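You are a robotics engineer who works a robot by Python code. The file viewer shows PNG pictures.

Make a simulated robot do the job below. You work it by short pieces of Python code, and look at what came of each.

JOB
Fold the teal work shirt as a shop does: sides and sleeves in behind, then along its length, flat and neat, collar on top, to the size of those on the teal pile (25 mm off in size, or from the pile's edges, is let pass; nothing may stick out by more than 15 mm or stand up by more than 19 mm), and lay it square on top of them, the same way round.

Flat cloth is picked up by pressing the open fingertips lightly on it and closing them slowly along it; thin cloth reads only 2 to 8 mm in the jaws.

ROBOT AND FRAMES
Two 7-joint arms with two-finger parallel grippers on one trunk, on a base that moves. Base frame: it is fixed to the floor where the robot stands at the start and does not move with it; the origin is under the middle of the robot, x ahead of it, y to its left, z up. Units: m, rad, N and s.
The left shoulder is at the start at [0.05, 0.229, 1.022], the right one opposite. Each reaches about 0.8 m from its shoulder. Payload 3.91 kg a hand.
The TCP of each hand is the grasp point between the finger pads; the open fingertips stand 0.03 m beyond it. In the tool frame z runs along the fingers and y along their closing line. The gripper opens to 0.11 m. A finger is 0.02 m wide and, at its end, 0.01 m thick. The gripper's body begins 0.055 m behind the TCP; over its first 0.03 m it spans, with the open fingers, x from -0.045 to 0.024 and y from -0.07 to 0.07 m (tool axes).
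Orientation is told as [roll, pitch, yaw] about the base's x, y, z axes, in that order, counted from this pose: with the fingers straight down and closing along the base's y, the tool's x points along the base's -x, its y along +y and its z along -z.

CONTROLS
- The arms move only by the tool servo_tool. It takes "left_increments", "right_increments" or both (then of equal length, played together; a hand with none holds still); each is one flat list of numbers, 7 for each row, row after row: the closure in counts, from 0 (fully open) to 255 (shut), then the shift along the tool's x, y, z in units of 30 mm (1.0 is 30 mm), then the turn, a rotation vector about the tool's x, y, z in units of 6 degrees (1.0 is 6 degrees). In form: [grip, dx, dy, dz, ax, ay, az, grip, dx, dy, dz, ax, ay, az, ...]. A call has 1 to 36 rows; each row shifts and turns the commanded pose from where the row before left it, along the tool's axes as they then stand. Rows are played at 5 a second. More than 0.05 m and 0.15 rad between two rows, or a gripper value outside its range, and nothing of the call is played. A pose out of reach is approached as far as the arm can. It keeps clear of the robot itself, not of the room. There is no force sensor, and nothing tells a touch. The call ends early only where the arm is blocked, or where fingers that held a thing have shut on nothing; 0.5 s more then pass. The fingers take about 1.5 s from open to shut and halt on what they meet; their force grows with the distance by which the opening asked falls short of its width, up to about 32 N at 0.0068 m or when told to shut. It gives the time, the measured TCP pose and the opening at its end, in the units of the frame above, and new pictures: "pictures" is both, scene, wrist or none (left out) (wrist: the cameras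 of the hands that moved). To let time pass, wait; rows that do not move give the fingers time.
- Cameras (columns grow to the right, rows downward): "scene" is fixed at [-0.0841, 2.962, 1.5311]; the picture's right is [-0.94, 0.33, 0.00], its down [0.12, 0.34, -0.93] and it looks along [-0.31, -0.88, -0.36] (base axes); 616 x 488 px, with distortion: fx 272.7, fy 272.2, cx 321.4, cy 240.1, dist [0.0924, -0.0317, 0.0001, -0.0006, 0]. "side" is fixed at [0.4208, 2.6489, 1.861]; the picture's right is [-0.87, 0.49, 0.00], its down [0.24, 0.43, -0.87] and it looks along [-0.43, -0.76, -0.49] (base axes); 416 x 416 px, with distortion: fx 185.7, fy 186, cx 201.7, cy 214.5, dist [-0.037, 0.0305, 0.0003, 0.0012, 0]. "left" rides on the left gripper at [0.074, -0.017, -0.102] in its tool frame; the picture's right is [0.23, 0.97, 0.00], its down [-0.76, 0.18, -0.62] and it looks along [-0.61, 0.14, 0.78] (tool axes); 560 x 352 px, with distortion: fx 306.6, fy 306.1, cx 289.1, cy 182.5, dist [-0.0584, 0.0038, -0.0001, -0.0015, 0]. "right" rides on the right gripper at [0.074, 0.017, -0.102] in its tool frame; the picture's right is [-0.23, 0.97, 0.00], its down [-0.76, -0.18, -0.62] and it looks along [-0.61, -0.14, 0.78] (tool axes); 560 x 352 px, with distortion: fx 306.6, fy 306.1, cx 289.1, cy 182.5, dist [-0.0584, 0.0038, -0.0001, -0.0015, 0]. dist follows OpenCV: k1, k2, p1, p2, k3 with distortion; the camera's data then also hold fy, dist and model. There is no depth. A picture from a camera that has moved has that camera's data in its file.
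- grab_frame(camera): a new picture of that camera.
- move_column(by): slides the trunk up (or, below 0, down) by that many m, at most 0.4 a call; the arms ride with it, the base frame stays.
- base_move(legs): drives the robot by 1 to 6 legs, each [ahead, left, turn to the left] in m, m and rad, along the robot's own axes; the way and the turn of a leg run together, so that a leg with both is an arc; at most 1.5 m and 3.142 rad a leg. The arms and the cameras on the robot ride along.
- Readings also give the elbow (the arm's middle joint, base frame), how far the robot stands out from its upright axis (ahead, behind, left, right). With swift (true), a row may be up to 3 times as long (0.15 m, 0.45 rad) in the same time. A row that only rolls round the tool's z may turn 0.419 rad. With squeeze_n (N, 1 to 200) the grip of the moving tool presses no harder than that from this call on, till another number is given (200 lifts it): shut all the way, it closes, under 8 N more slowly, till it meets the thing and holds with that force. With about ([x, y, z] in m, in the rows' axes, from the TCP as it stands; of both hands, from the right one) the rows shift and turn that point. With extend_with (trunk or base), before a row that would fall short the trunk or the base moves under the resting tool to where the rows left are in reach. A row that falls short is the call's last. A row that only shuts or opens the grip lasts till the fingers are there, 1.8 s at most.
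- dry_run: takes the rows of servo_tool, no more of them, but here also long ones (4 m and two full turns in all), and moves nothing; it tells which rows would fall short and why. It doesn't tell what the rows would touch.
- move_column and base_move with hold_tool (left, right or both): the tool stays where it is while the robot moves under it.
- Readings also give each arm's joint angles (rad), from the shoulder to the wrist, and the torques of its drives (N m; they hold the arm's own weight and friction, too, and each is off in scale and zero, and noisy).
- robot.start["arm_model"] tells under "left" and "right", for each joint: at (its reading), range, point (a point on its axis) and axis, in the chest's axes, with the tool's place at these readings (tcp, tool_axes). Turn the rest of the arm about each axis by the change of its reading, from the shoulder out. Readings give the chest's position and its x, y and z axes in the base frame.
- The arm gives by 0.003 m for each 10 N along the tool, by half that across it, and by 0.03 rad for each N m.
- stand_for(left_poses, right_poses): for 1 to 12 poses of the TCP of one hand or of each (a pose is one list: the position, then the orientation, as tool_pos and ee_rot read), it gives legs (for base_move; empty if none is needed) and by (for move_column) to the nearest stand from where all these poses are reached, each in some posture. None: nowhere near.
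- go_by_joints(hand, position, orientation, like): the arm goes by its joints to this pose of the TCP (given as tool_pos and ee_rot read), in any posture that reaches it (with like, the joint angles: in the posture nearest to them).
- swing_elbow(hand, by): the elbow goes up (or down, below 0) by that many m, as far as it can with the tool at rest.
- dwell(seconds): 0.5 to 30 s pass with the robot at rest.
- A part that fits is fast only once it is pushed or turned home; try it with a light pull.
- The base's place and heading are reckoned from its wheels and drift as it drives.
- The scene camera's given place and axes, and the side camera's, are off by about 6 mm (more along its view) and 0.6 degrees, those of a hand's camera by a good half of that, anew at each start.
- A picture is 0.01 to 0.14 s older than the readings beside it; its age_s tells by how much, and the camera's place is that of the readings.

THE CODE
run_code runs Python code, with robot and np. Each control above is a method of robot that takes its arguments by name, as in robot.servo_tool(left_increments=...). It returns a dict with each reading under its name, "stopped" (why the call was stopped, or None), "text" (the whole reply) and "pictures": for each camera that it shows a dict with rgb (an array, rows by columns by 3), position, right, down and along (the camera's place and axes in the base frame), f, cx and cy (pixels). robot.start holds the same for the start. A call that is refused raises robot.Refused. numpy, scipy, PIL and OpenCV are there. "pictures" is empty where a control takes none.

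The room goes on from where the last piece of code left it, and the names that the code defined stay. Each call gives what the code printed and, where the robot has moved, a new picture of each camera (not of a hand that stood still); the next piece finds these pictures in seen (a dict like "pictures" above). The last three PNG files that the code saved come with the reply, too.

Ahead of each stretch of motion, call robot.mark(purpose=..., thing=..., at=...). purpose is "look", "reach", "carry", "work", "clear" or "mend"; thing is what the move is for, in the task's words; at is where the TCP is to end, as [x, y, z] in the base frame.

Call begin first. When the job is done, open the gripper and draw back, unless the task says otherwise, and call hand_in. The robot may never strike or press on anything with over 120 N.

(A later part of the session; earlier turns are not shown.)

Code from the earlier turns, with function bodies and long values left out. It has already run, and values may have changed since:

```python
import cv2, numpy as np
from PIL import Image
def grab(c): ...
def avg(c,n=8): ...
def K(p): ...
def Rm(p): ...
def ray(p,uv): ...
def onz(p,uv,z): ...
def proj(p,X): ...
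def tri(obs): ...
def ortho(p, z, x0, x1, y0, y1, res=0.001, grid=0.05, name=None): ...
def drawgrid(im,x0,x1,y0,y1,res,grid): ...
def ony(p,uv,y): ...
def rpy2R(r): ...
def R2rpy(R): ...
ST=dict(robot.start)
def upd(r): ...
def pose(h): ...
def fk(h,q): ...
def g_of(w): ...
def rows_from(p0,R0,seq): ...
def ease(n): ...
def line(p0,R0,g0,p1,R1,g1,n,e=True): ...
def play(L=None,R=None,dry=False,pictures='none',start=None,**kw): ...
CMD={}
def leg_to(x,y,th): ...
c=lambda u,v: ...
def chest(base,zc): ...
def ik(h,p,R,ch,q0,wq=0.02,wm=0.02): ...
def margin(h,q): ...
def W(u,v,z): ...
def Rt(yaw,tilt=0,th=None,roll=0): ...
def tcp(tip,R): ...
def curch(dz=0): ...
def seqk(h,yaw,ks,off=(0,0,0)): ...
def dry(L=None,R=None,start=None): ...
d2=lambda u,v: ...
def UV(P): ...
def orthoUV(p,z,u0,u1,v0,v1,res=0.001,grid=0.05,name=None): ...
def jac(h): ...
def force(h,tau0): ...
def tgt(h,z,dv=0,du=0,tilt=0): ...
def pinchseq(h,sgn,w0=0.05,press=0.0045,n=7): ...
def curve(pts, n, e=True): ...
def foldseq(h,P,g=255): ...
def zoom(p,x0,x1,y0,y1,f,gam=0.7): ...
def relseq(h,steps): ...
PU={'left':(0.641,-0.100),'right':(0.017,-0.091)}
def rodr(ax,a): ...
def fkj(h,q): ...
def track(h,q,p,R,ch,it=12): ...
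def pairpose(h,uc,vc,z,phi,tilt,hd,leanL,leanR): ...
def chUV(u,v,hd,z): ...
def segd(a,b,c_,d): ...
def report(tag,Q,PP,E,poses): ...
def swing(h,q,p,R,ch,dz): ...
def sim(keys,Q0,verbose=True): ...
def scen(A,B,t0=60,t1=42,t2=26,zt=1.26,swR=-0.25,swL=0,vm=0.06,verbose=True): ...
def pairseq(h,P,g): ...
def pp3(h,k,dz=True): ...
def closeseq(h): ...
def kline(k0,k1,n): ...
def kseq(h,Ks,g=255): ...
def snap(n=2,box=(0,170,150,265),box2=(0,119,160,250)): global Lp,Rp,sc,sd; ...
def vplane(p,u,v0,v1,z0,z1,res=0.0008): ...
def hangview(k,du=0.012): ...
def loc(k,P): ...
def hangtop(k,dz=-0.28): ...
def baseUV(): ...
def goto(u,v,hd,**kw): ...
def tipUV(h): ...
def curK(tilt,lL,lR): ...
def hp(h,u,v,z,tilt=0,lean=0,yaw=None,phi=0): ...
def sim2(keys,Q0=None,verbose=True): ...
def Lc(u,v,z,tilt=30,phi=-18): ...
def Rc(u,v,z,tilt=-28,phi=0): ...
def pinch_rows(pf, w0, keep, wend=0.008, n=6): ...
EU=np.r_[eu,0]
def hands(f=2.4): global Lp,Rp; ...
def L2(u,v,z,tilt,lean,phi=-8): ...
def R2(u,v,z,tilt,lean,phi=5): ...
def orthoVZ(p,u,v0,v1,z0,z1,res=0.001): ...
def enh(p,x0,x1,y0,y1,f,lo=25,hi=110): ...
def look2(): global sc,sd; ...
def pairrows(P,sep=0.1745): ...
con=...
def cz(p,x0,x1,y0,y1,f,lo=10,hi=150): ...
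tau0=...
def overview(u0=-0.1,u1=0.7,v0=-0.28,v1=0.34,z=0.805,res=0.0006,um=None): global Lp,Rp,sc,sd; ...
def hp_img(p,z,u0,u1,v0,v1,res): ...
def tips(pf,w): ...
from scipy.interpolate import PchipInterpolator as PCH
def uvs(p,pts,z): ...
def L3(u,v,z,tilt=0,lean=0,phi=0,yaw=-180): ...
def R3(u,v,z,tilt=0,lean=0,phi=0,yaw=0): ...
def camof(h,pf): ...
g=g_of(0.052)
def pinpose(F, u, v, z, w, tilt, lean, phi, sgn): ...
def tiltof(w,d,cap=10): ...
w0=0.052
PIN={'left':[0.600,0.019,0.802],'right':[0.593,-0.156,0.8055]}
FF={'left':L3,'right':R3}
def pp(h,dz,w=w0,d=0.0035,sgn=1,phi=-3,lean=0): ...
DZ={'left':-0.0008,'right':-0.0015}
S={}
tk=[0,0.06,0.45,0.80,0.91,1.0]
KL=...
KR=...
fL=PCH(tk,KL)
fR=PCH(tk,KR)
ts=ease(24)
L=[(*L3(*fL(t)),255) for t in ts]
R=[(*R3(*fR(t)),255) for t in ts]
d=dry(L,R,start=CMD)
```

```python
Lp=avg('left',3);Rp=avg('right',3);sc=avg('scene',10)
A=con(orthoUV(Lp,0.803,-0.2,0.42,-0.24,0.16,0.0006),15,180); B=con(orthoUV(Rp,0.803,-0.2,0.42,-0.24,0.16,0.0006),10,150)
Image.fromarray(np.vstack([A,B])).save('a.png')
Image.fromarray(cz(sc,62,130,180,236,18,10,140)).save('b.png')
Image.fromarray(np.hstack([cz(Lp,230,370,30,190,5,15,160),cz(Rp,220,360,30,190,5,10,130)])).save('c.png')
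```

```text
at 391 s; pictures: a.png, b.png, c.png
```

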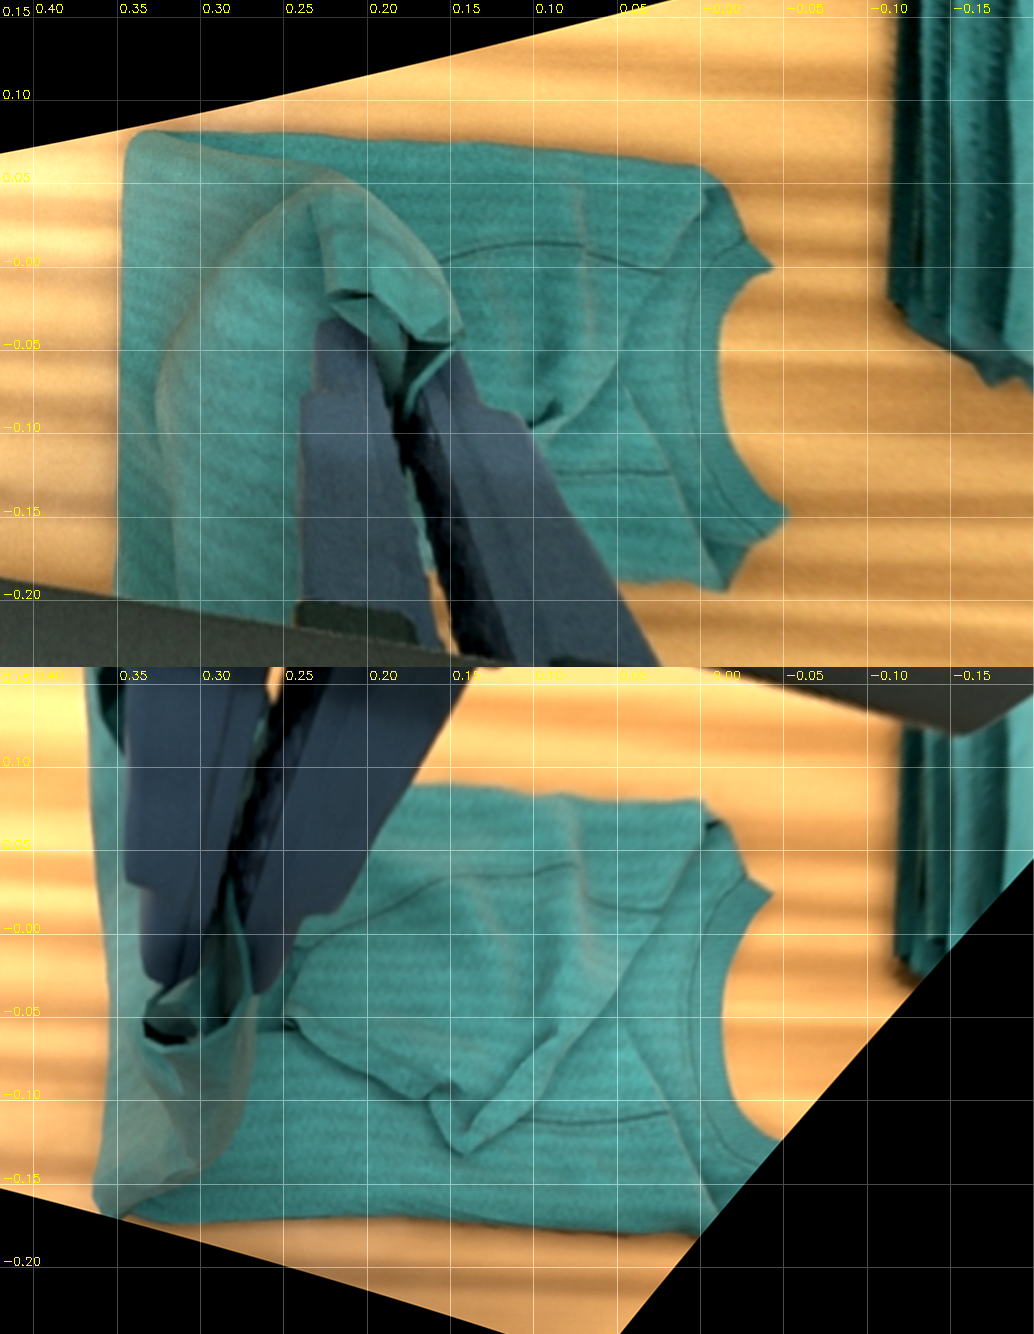

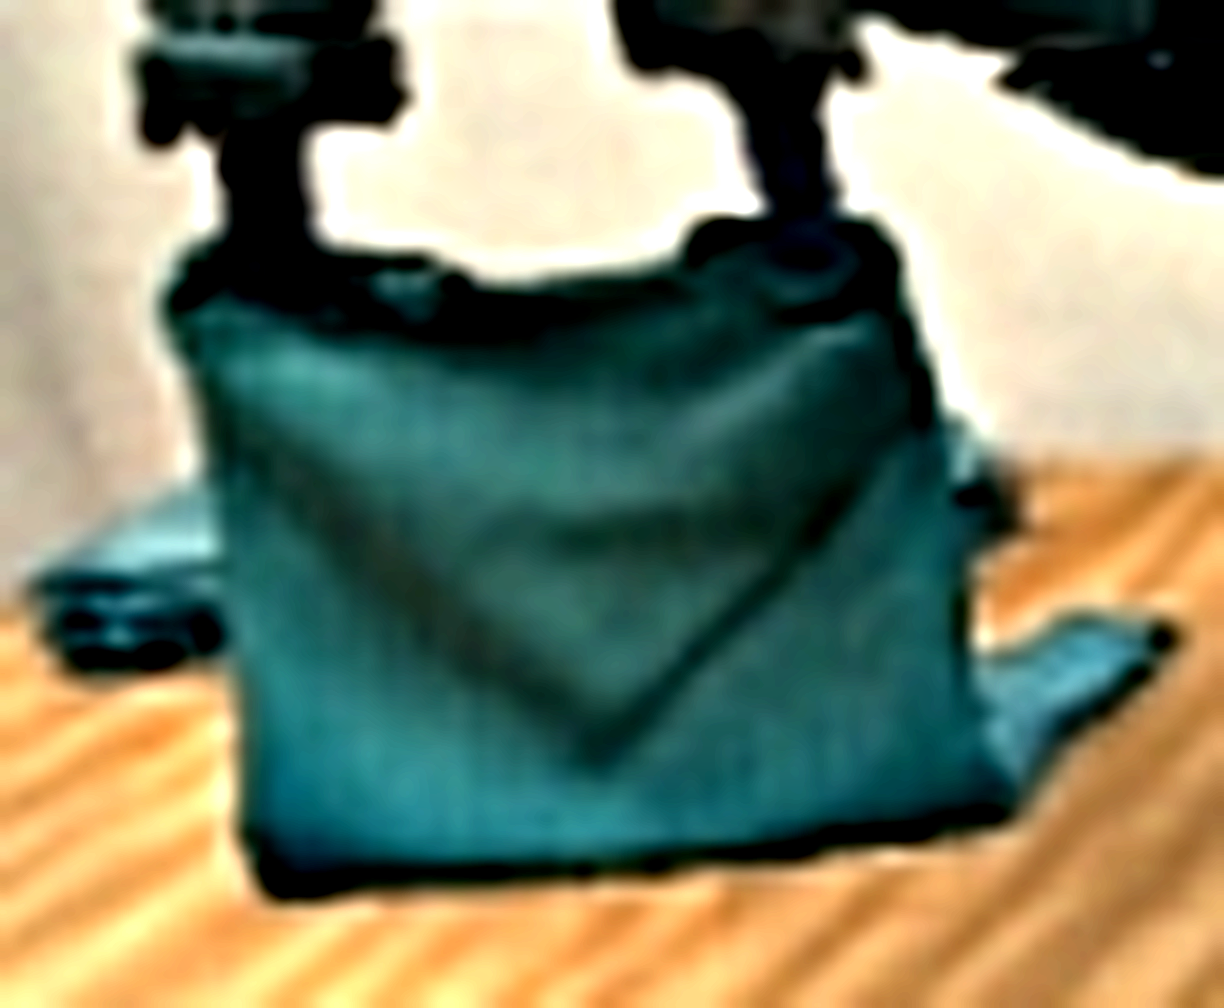

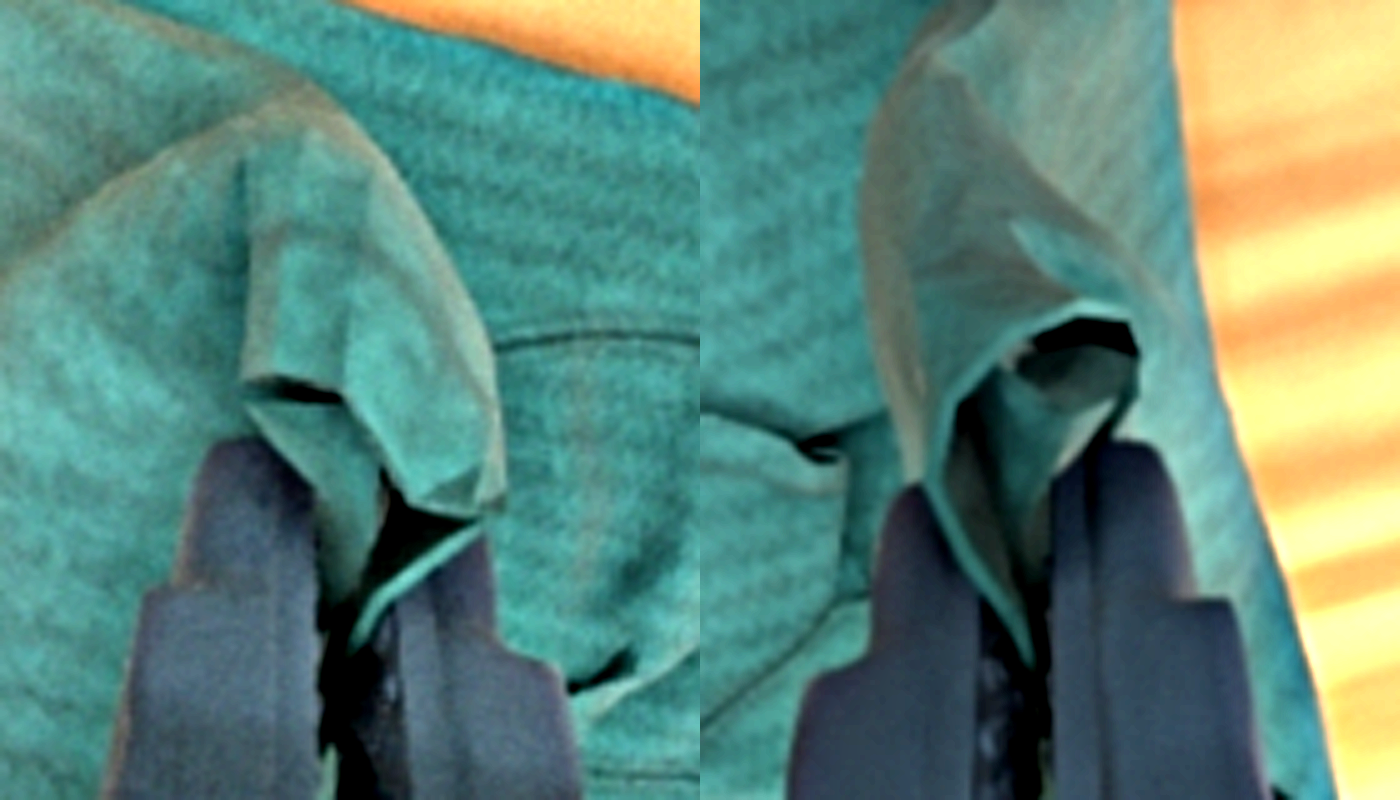

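```python
held={h:CMD[h] for h in PU}
r=goto(0.105,-0.466,-1.3,hold_tool='both')
for h in PU: print(h,tipUV(h),ST[h+'_joint angles'],ST[h+'_grip_width'])
snap(box=(20,170,130,265),box2=(5,110,150,250))
A=con(orthoUV(Lp,0.803,-0.2,0.42,-0.24,0.16,0.0006),15,180); B=con(orthoUV(Rp,0.803,-0.2,0.42,-0.24,0.16,0.0006),10,150)
Image.fromarray(np.vstack([A,B])).save('a.png')
```

```text
base [ 0.1084 -0.4626 -1.5523  1.2396] None t 399.3
left [0.2832 0.0263 1.0527] [1.613, 0.934, -1.545, 1.892, 1.559, -1.332, -2.149] 0.0054
right [ 0.2806 -0.1492  1.0528] [1.649, -0.152, -1.546, 1.628, 1.607, -1.374, 1.78] 0.0042
at 400 s; pictures: scene, side, b.png, a.png
```

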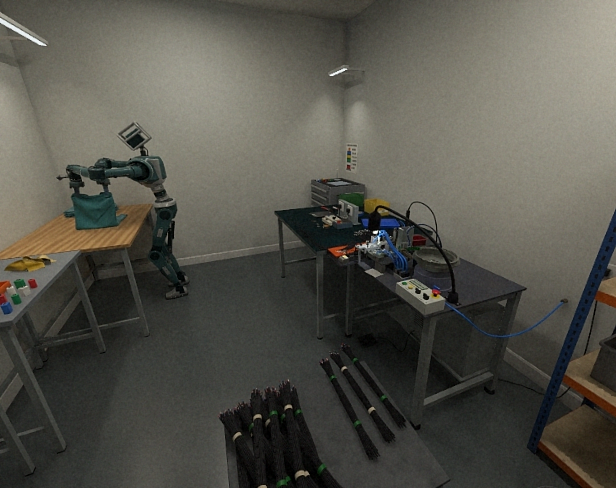

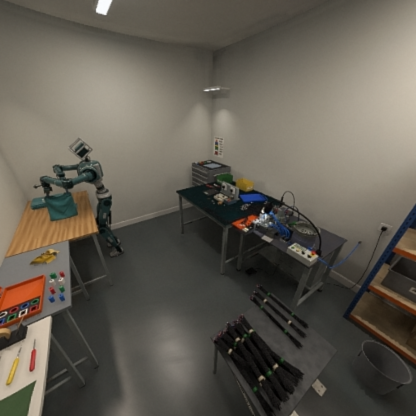

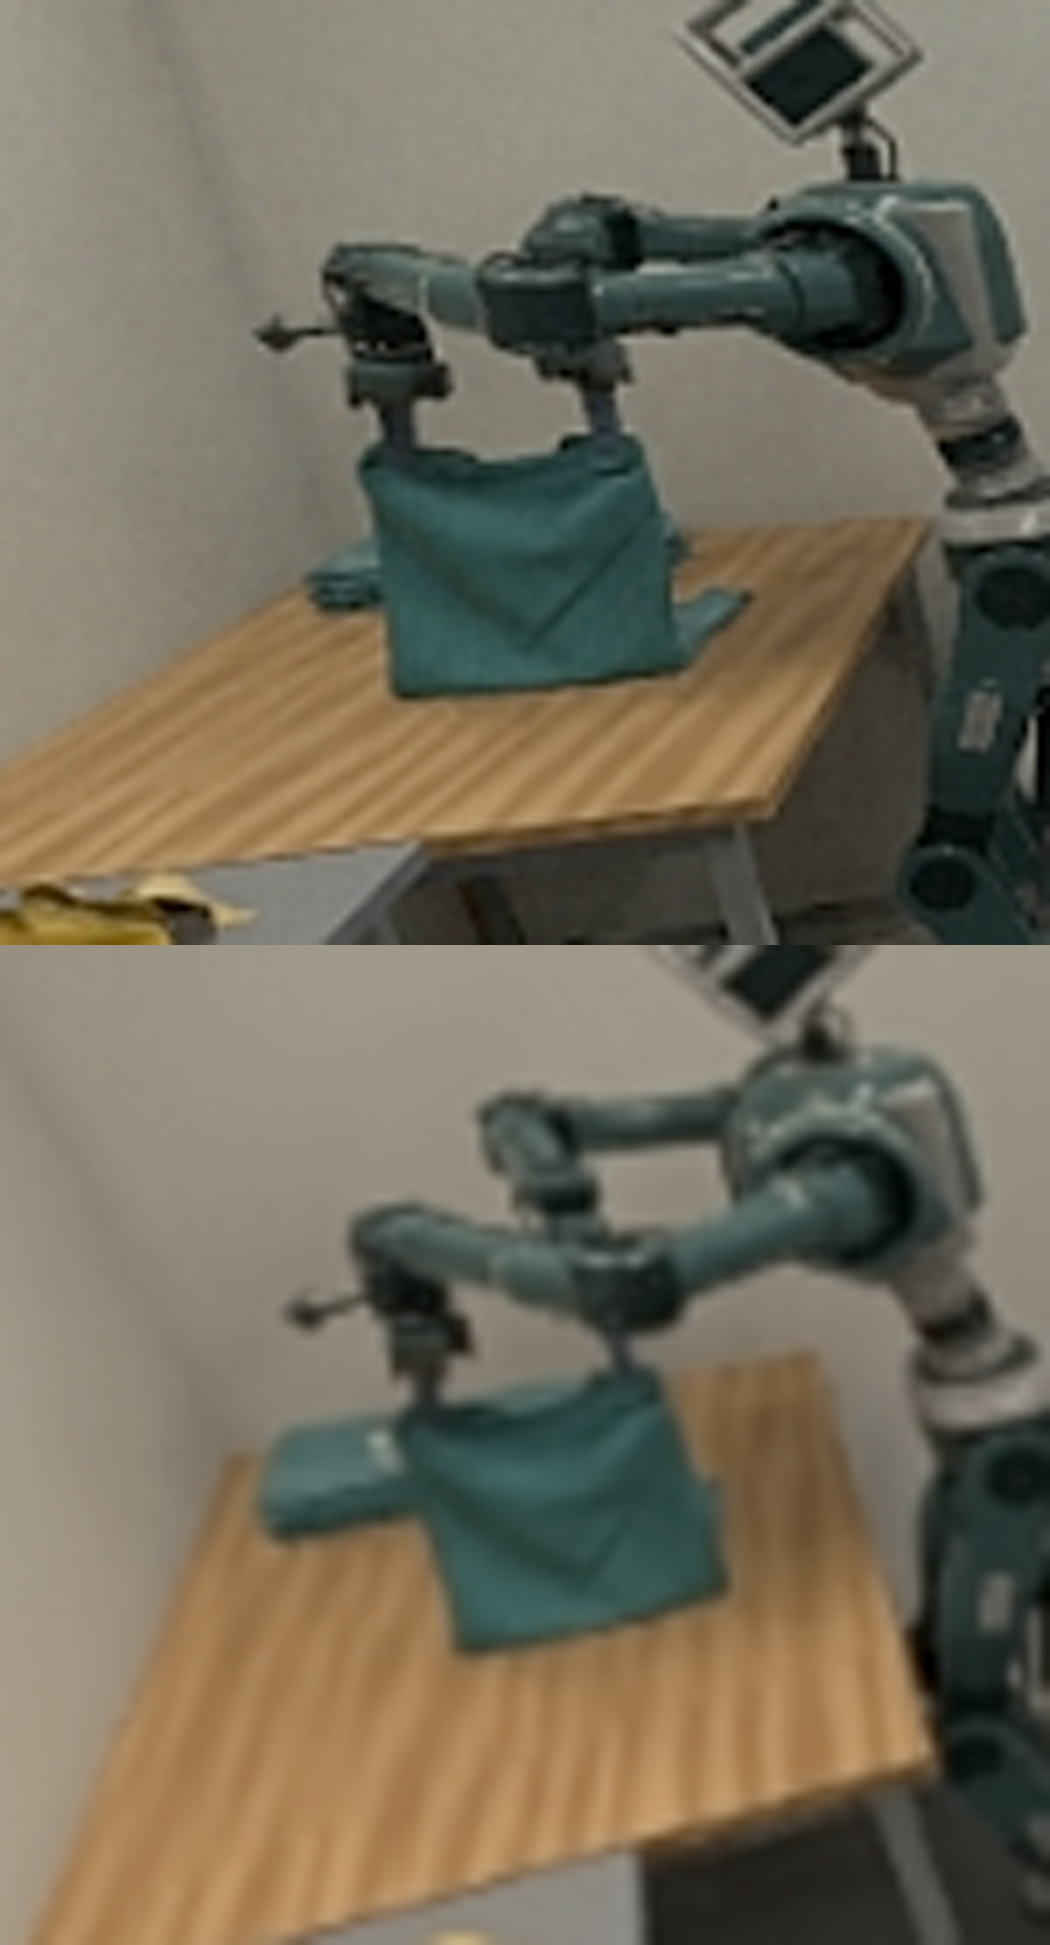

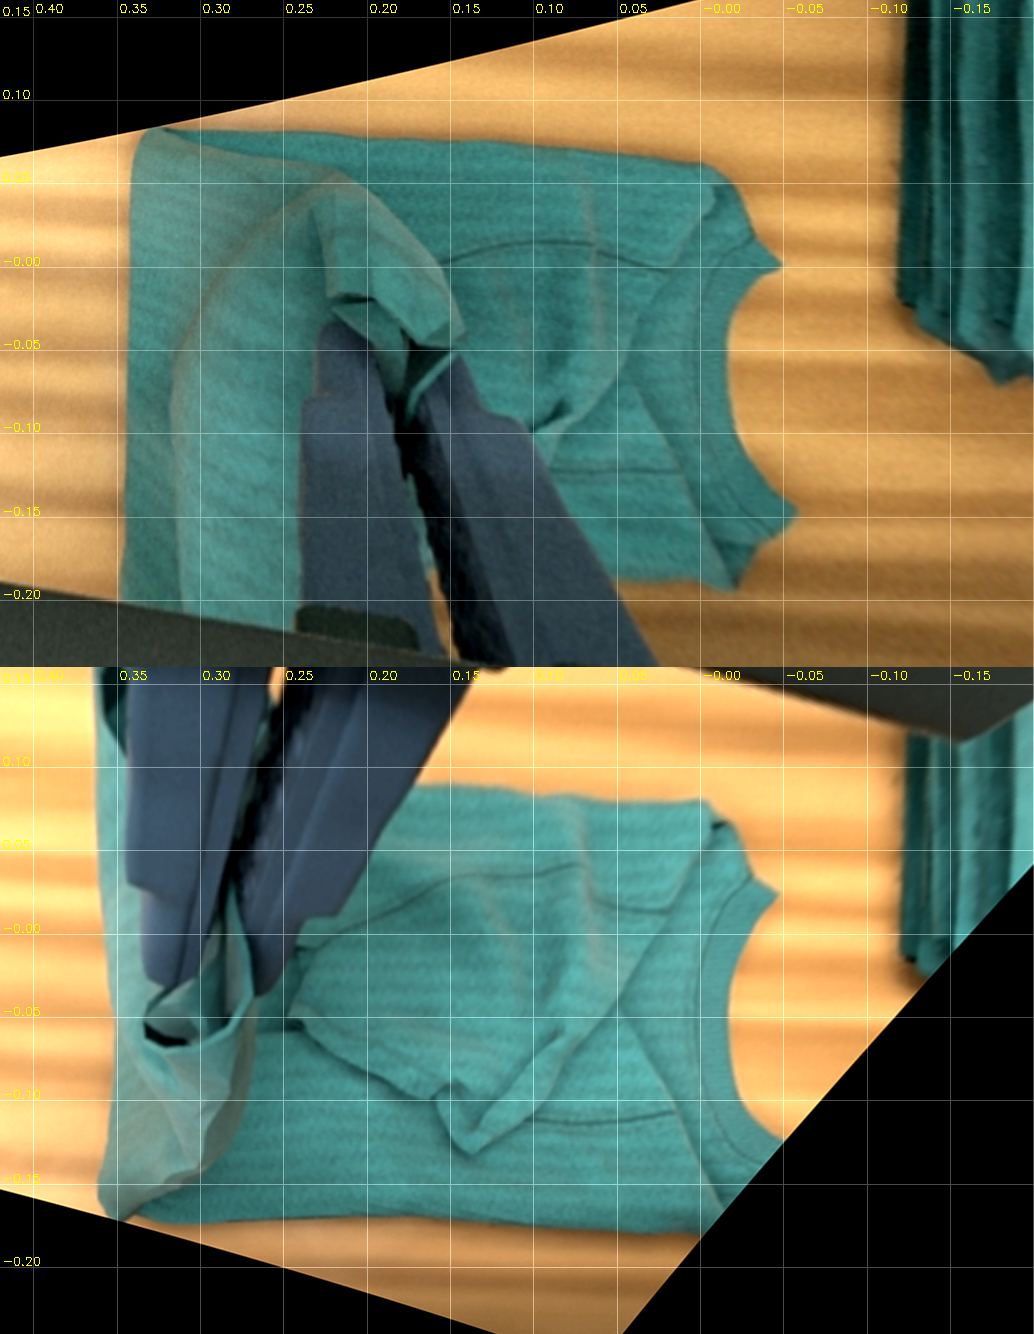

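```python
tk=[0,0.14,0.39,0.75,1.0]
KL=np.array([(0.2832,0.0263,1.0527,12,12,-1),(0.237,0.027,1.058,9,11,-1),(0.172,0.028,1.008,3,9,0),(0.092,0.029,0.915,-6,7,0),(0.042,0.029,0.848,-13,6,0)])
KR=np.array([(0.2806,-0.1492,1.0528,-12,0,-1),(0.234,-0.150,1.058,-13,0,-1),(0.169,-0.150,1.008,-15,0,0),(0.089,-0.149,0.915,-18,0,0),(0.039,-0.149,0.849,-20,0,0)])
fL=PCH(tk,KL); fR=PCH(tk,KR); ts=ease(20)
L=[(*L3(*fL(t)),255) for t in ts]; R=[(*R3(*fR(t)),255) for t in ts]
d=dry(L,R,start=CMD); print(d)
if d.startswith('every'):
    r=play(L,R,start=CMD)
    print(ST['left_joint angles'],ST['right_joint angles'])
    snap(box=(20,170,160,265),box2=(5,110,170,250))
    A=con(orthoUV(Lp,0.806,-0.12,0.42,-0.1,0.16,0.0005),15,180); B=con(orthoUV(Rp,0.806,-0.12,0.42,-0.24,0.02,0.0005),10,150)
    Image.fromarray(np.vstack([A,B])).save('c.png')
```

```text
every row is in reach
left pos [0.9853 0.0317 0.8775] err [-0.0003 -0.0001  0.0004] rot [-0.225  0.1   -3.101] w 0.0053 elbow [0.8272, 0.2361, 1.1572]
right pos [0.8122 0.0147 0.8767] err [ 0.0007  0.0002 -0.0005] rot [ 0.344 -0.002  0.063] w 0.0042 elbow [0.7919, -0.331, 1.157]
t 404.0 stopped None chest [0.4937, 0.0746, 1.2395]
[1.309, -0.195, -1.829, 0.915, 1.306, -1.428, -1.929] [1.26, 0.707, -1.899, 2.101, 1.11, -0.915, 1.471]
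at 405 s; pictures: scene, right, left, side, a.png, b.png, c.png
```

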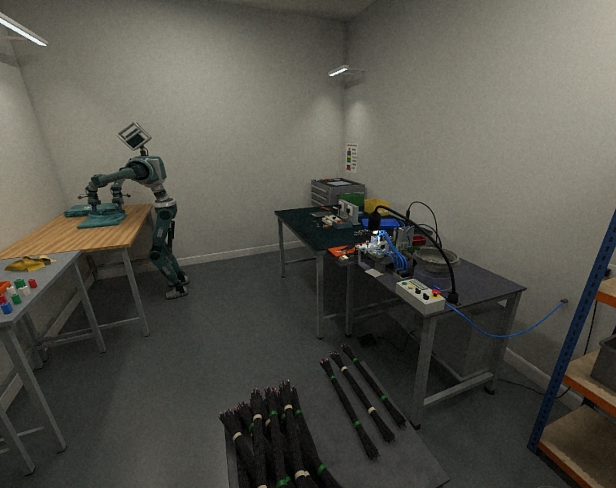

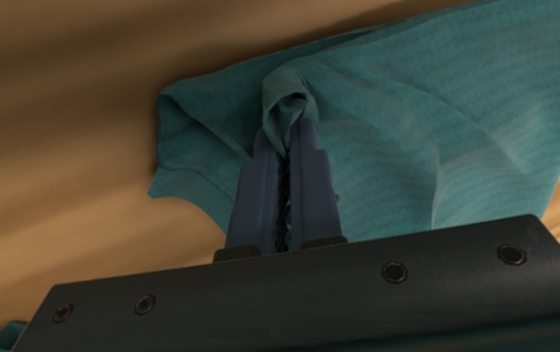

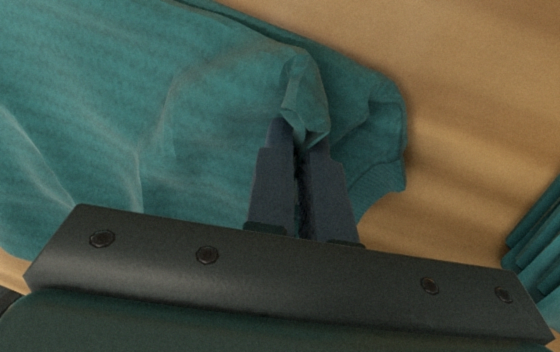

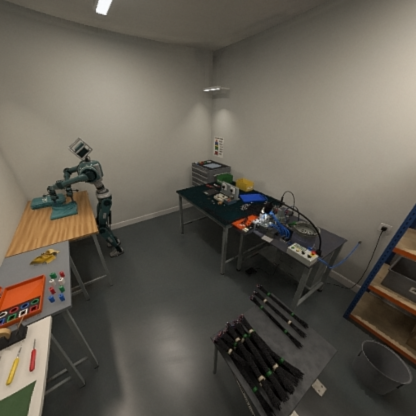

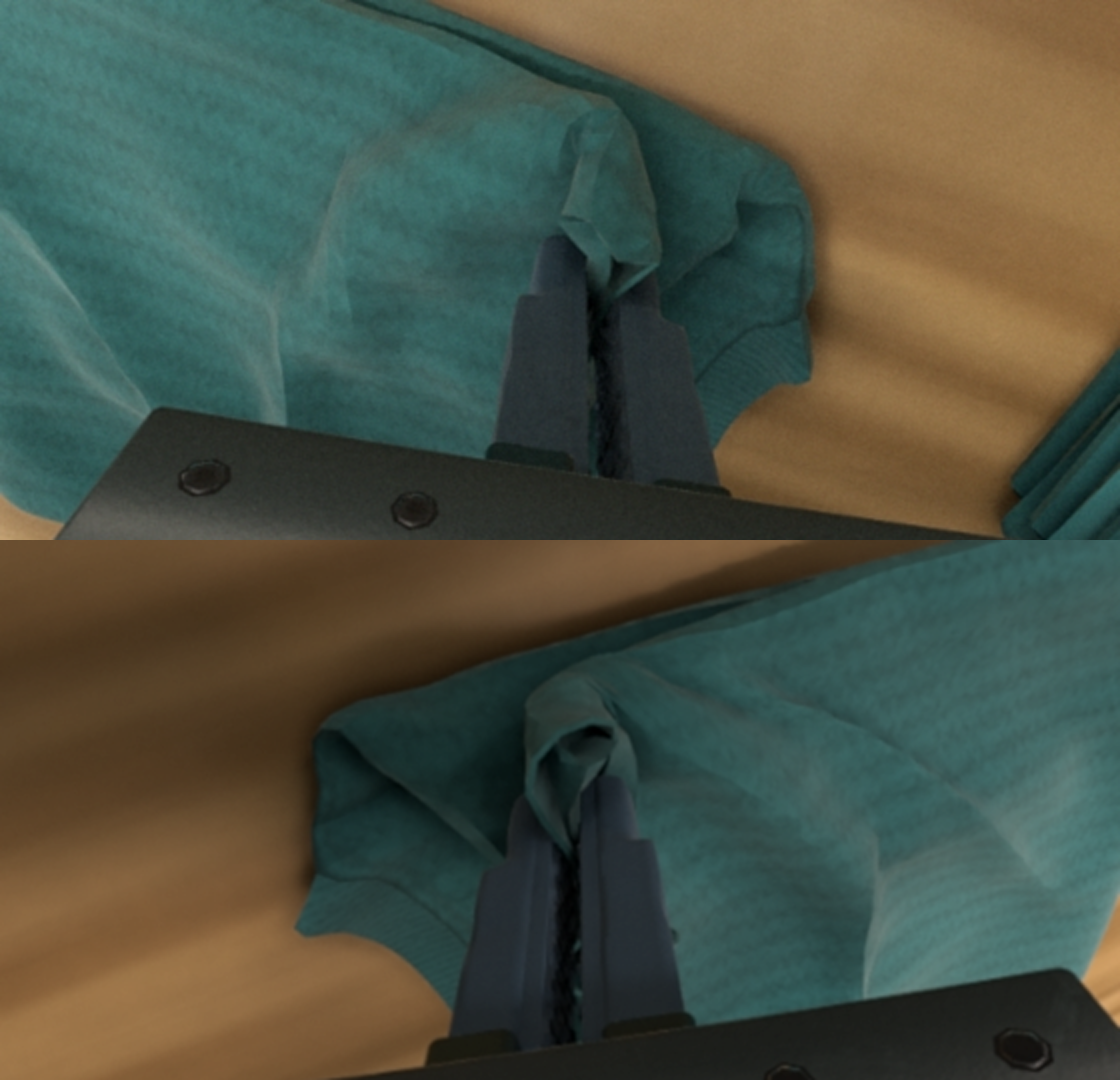

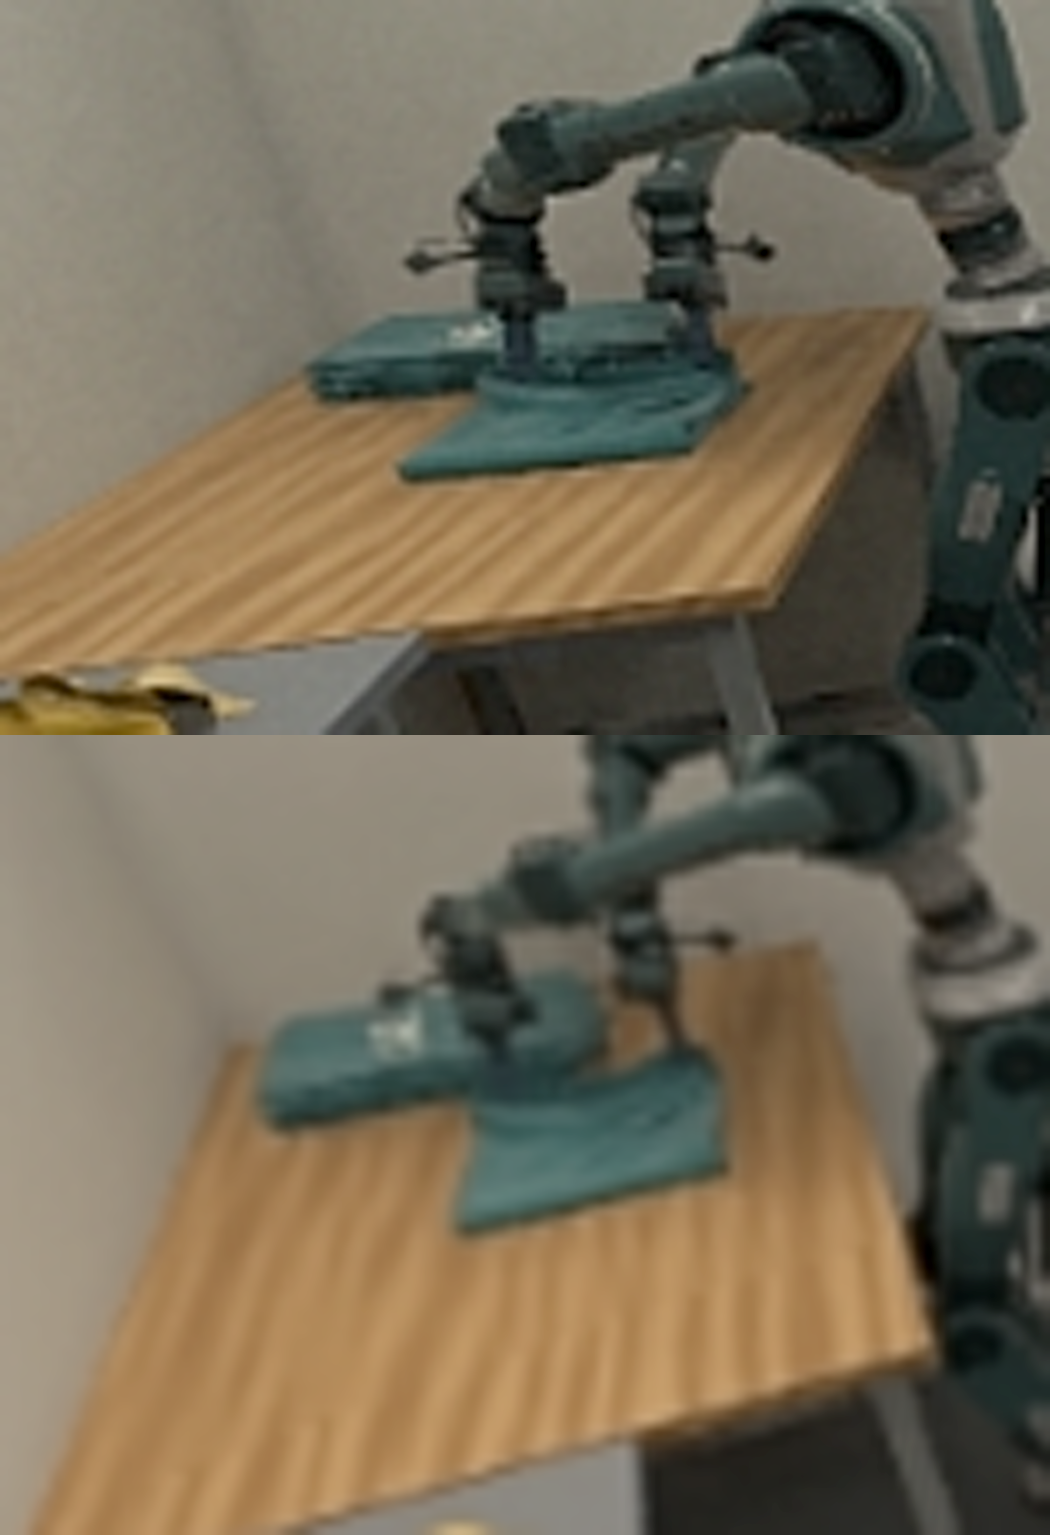

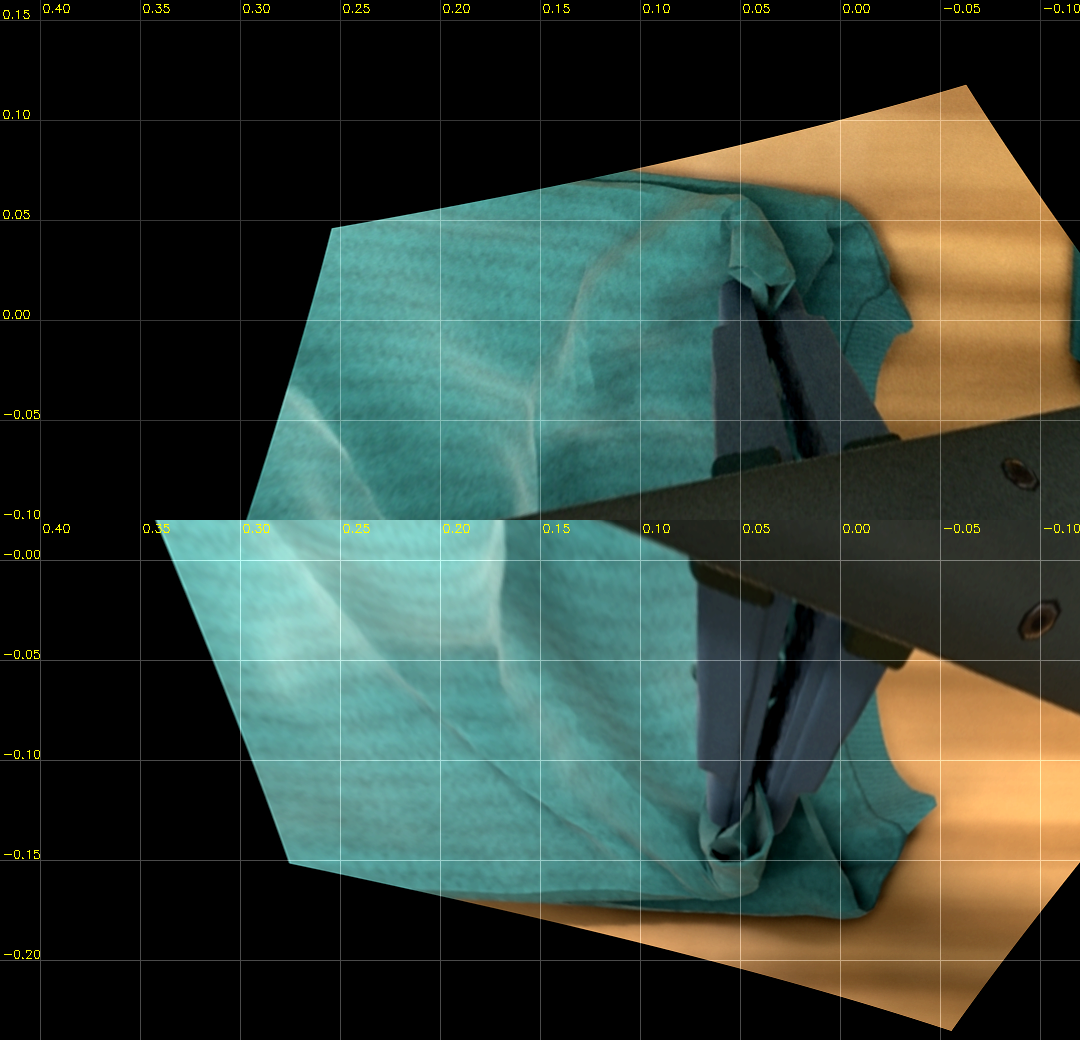

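```python
for z in(0.803,0.81):
    print(z,'L',uvs(Lp,[(0,247),(8,256),(28,261)],z),'R',uvs(Rp,[(560,178),(550,200),(541,218)],z))
sd=avg('side',12)
Image.fromarray(con(orthoUV(sd,0.803,-0.2,0.5,-0.3,0.2,0.0008),15,200)).save('a.png')
print(tipUV('left'),tipUV('right'))
```

```text
0.803 L [[0.342, -0.226], [0.335, -0.238], [0.305, -0.232]] R [[0.368, 0.068], [0.365, 0.104], [0.361, 0.136]]
0.81 L [[0.33, -0.214], [0.323, -0.225], [0.295, -0.22]] R [[0.353, 0.057], [0.351, 0.091], [0.347, 0.122]]
[0.0418 0.0286 0.8484] [ 0.0391 -0.1482  0.8485]
at 405 s; pictures: a.png
```

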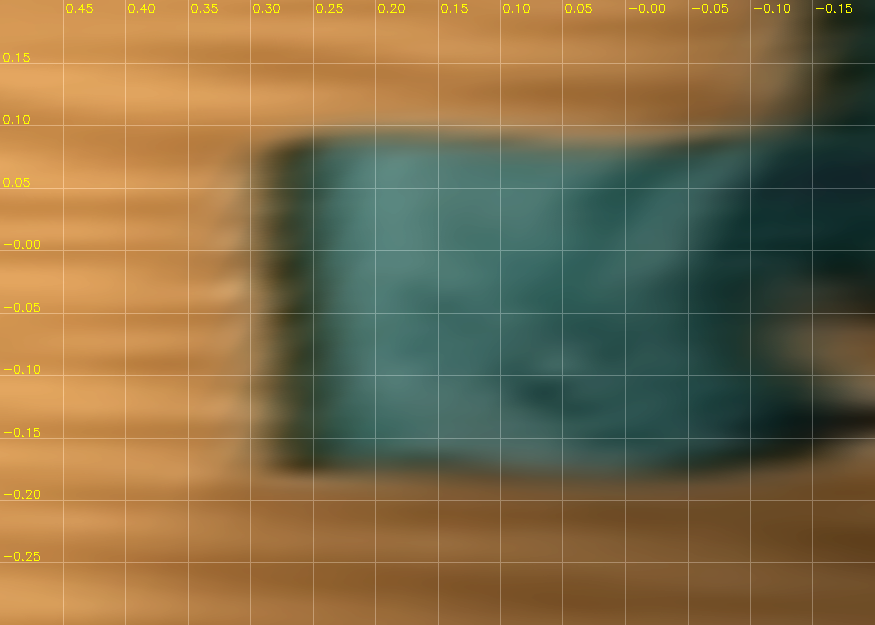

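```python
seqL=[(0.033,0.836,-14,None),(0.026,0.827,-15,None),(0.021,0.823,-15,None),(0.018,0.823,-15,0.013),(0.013,0.824,-15,0.021),(0.006,0.826,-14,0.029),(-0.002,0.829,-13,0.037),(-0.011,0.834,-11,0.045),(-0.018,0.843,-9,0.053),(-0.021,0.858,-7,0.061),(-0.018,0.882,-4,0.07),(-0.008,0.91,-2,0.08),(0.004,0.935,-2,0.09),(0.012,0.95,-2,0.10)]
L=[(*L3(u,0.029,z,t,6,0),255 if w is None else g_of(w)) for u,z,t,w in seqL]
R=[(*R3(u-0.003,-0.149,z+0.002,t-7,0,0),255 if w is None else g_of(w)) for u,z,t,w in seqL]
d=dry(L,R,start=CMD); print(d)
if d.startswith('every'):
    r=play(L[:3],R[:3],start=CMD)
    robot.mark(purpose='clear',thing='hem of the teal work shirt',at=[float(x) for x in L[-1][0]])
    r=play(L[3:],R[3:],start=CMD)
    snap(box=(20,170,160,265),box2=(5,110,170,250))
    A=con(orthoUV(Lp,0.808,-0.12,0.42,-0.22,0.12,0.0005),15,180); B=con(orthoUV(Rp,0.808,-0.12,0.42,-0.22,0.12,0.0005),10,150)
    Image.fromarray(np.vstack([A,B])).save('c.png')
```

```text
every row is in reach
left pos [0.9861 0.0103 0.8517] err [-0.0009  0.0004 -0.0001] rot [-0.26   0.101 -3.105] w 0.0053 elbow [0.807, 0.1908, 1.1389]
right pos [ 0.814  -0.0078  0.8528] err [ 0.0011 -0.0003 -0.    ] rot [0.388 0.    0.063] w 0.0043 elbow [0.7741, -0.351, 1.15]
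t 405.8 stopped None chest [0.4937, 0.0747, 1.2395]
left pos [0.987  0.0081 0.9803] err [-0.0001  0.0006  0.0005] rot [-0.032  0.106 -3.084] w 0.1001 elbow [0.8329, 0.27, 1.1551]
right pos [ 0.8132 -0.0103  0.9818] err [ 0.0002 -0.0004  0.0002] rot [ 0.159 -0.002  0.061] w 0.1 elbow [0.8017, -0.336, 1.224]
t 408.8 stopped None chest [0.4936, 0.0744, 1.2393]
at 409 s; pictures: scene, right, left, side, a.png, b.png, c.png
```

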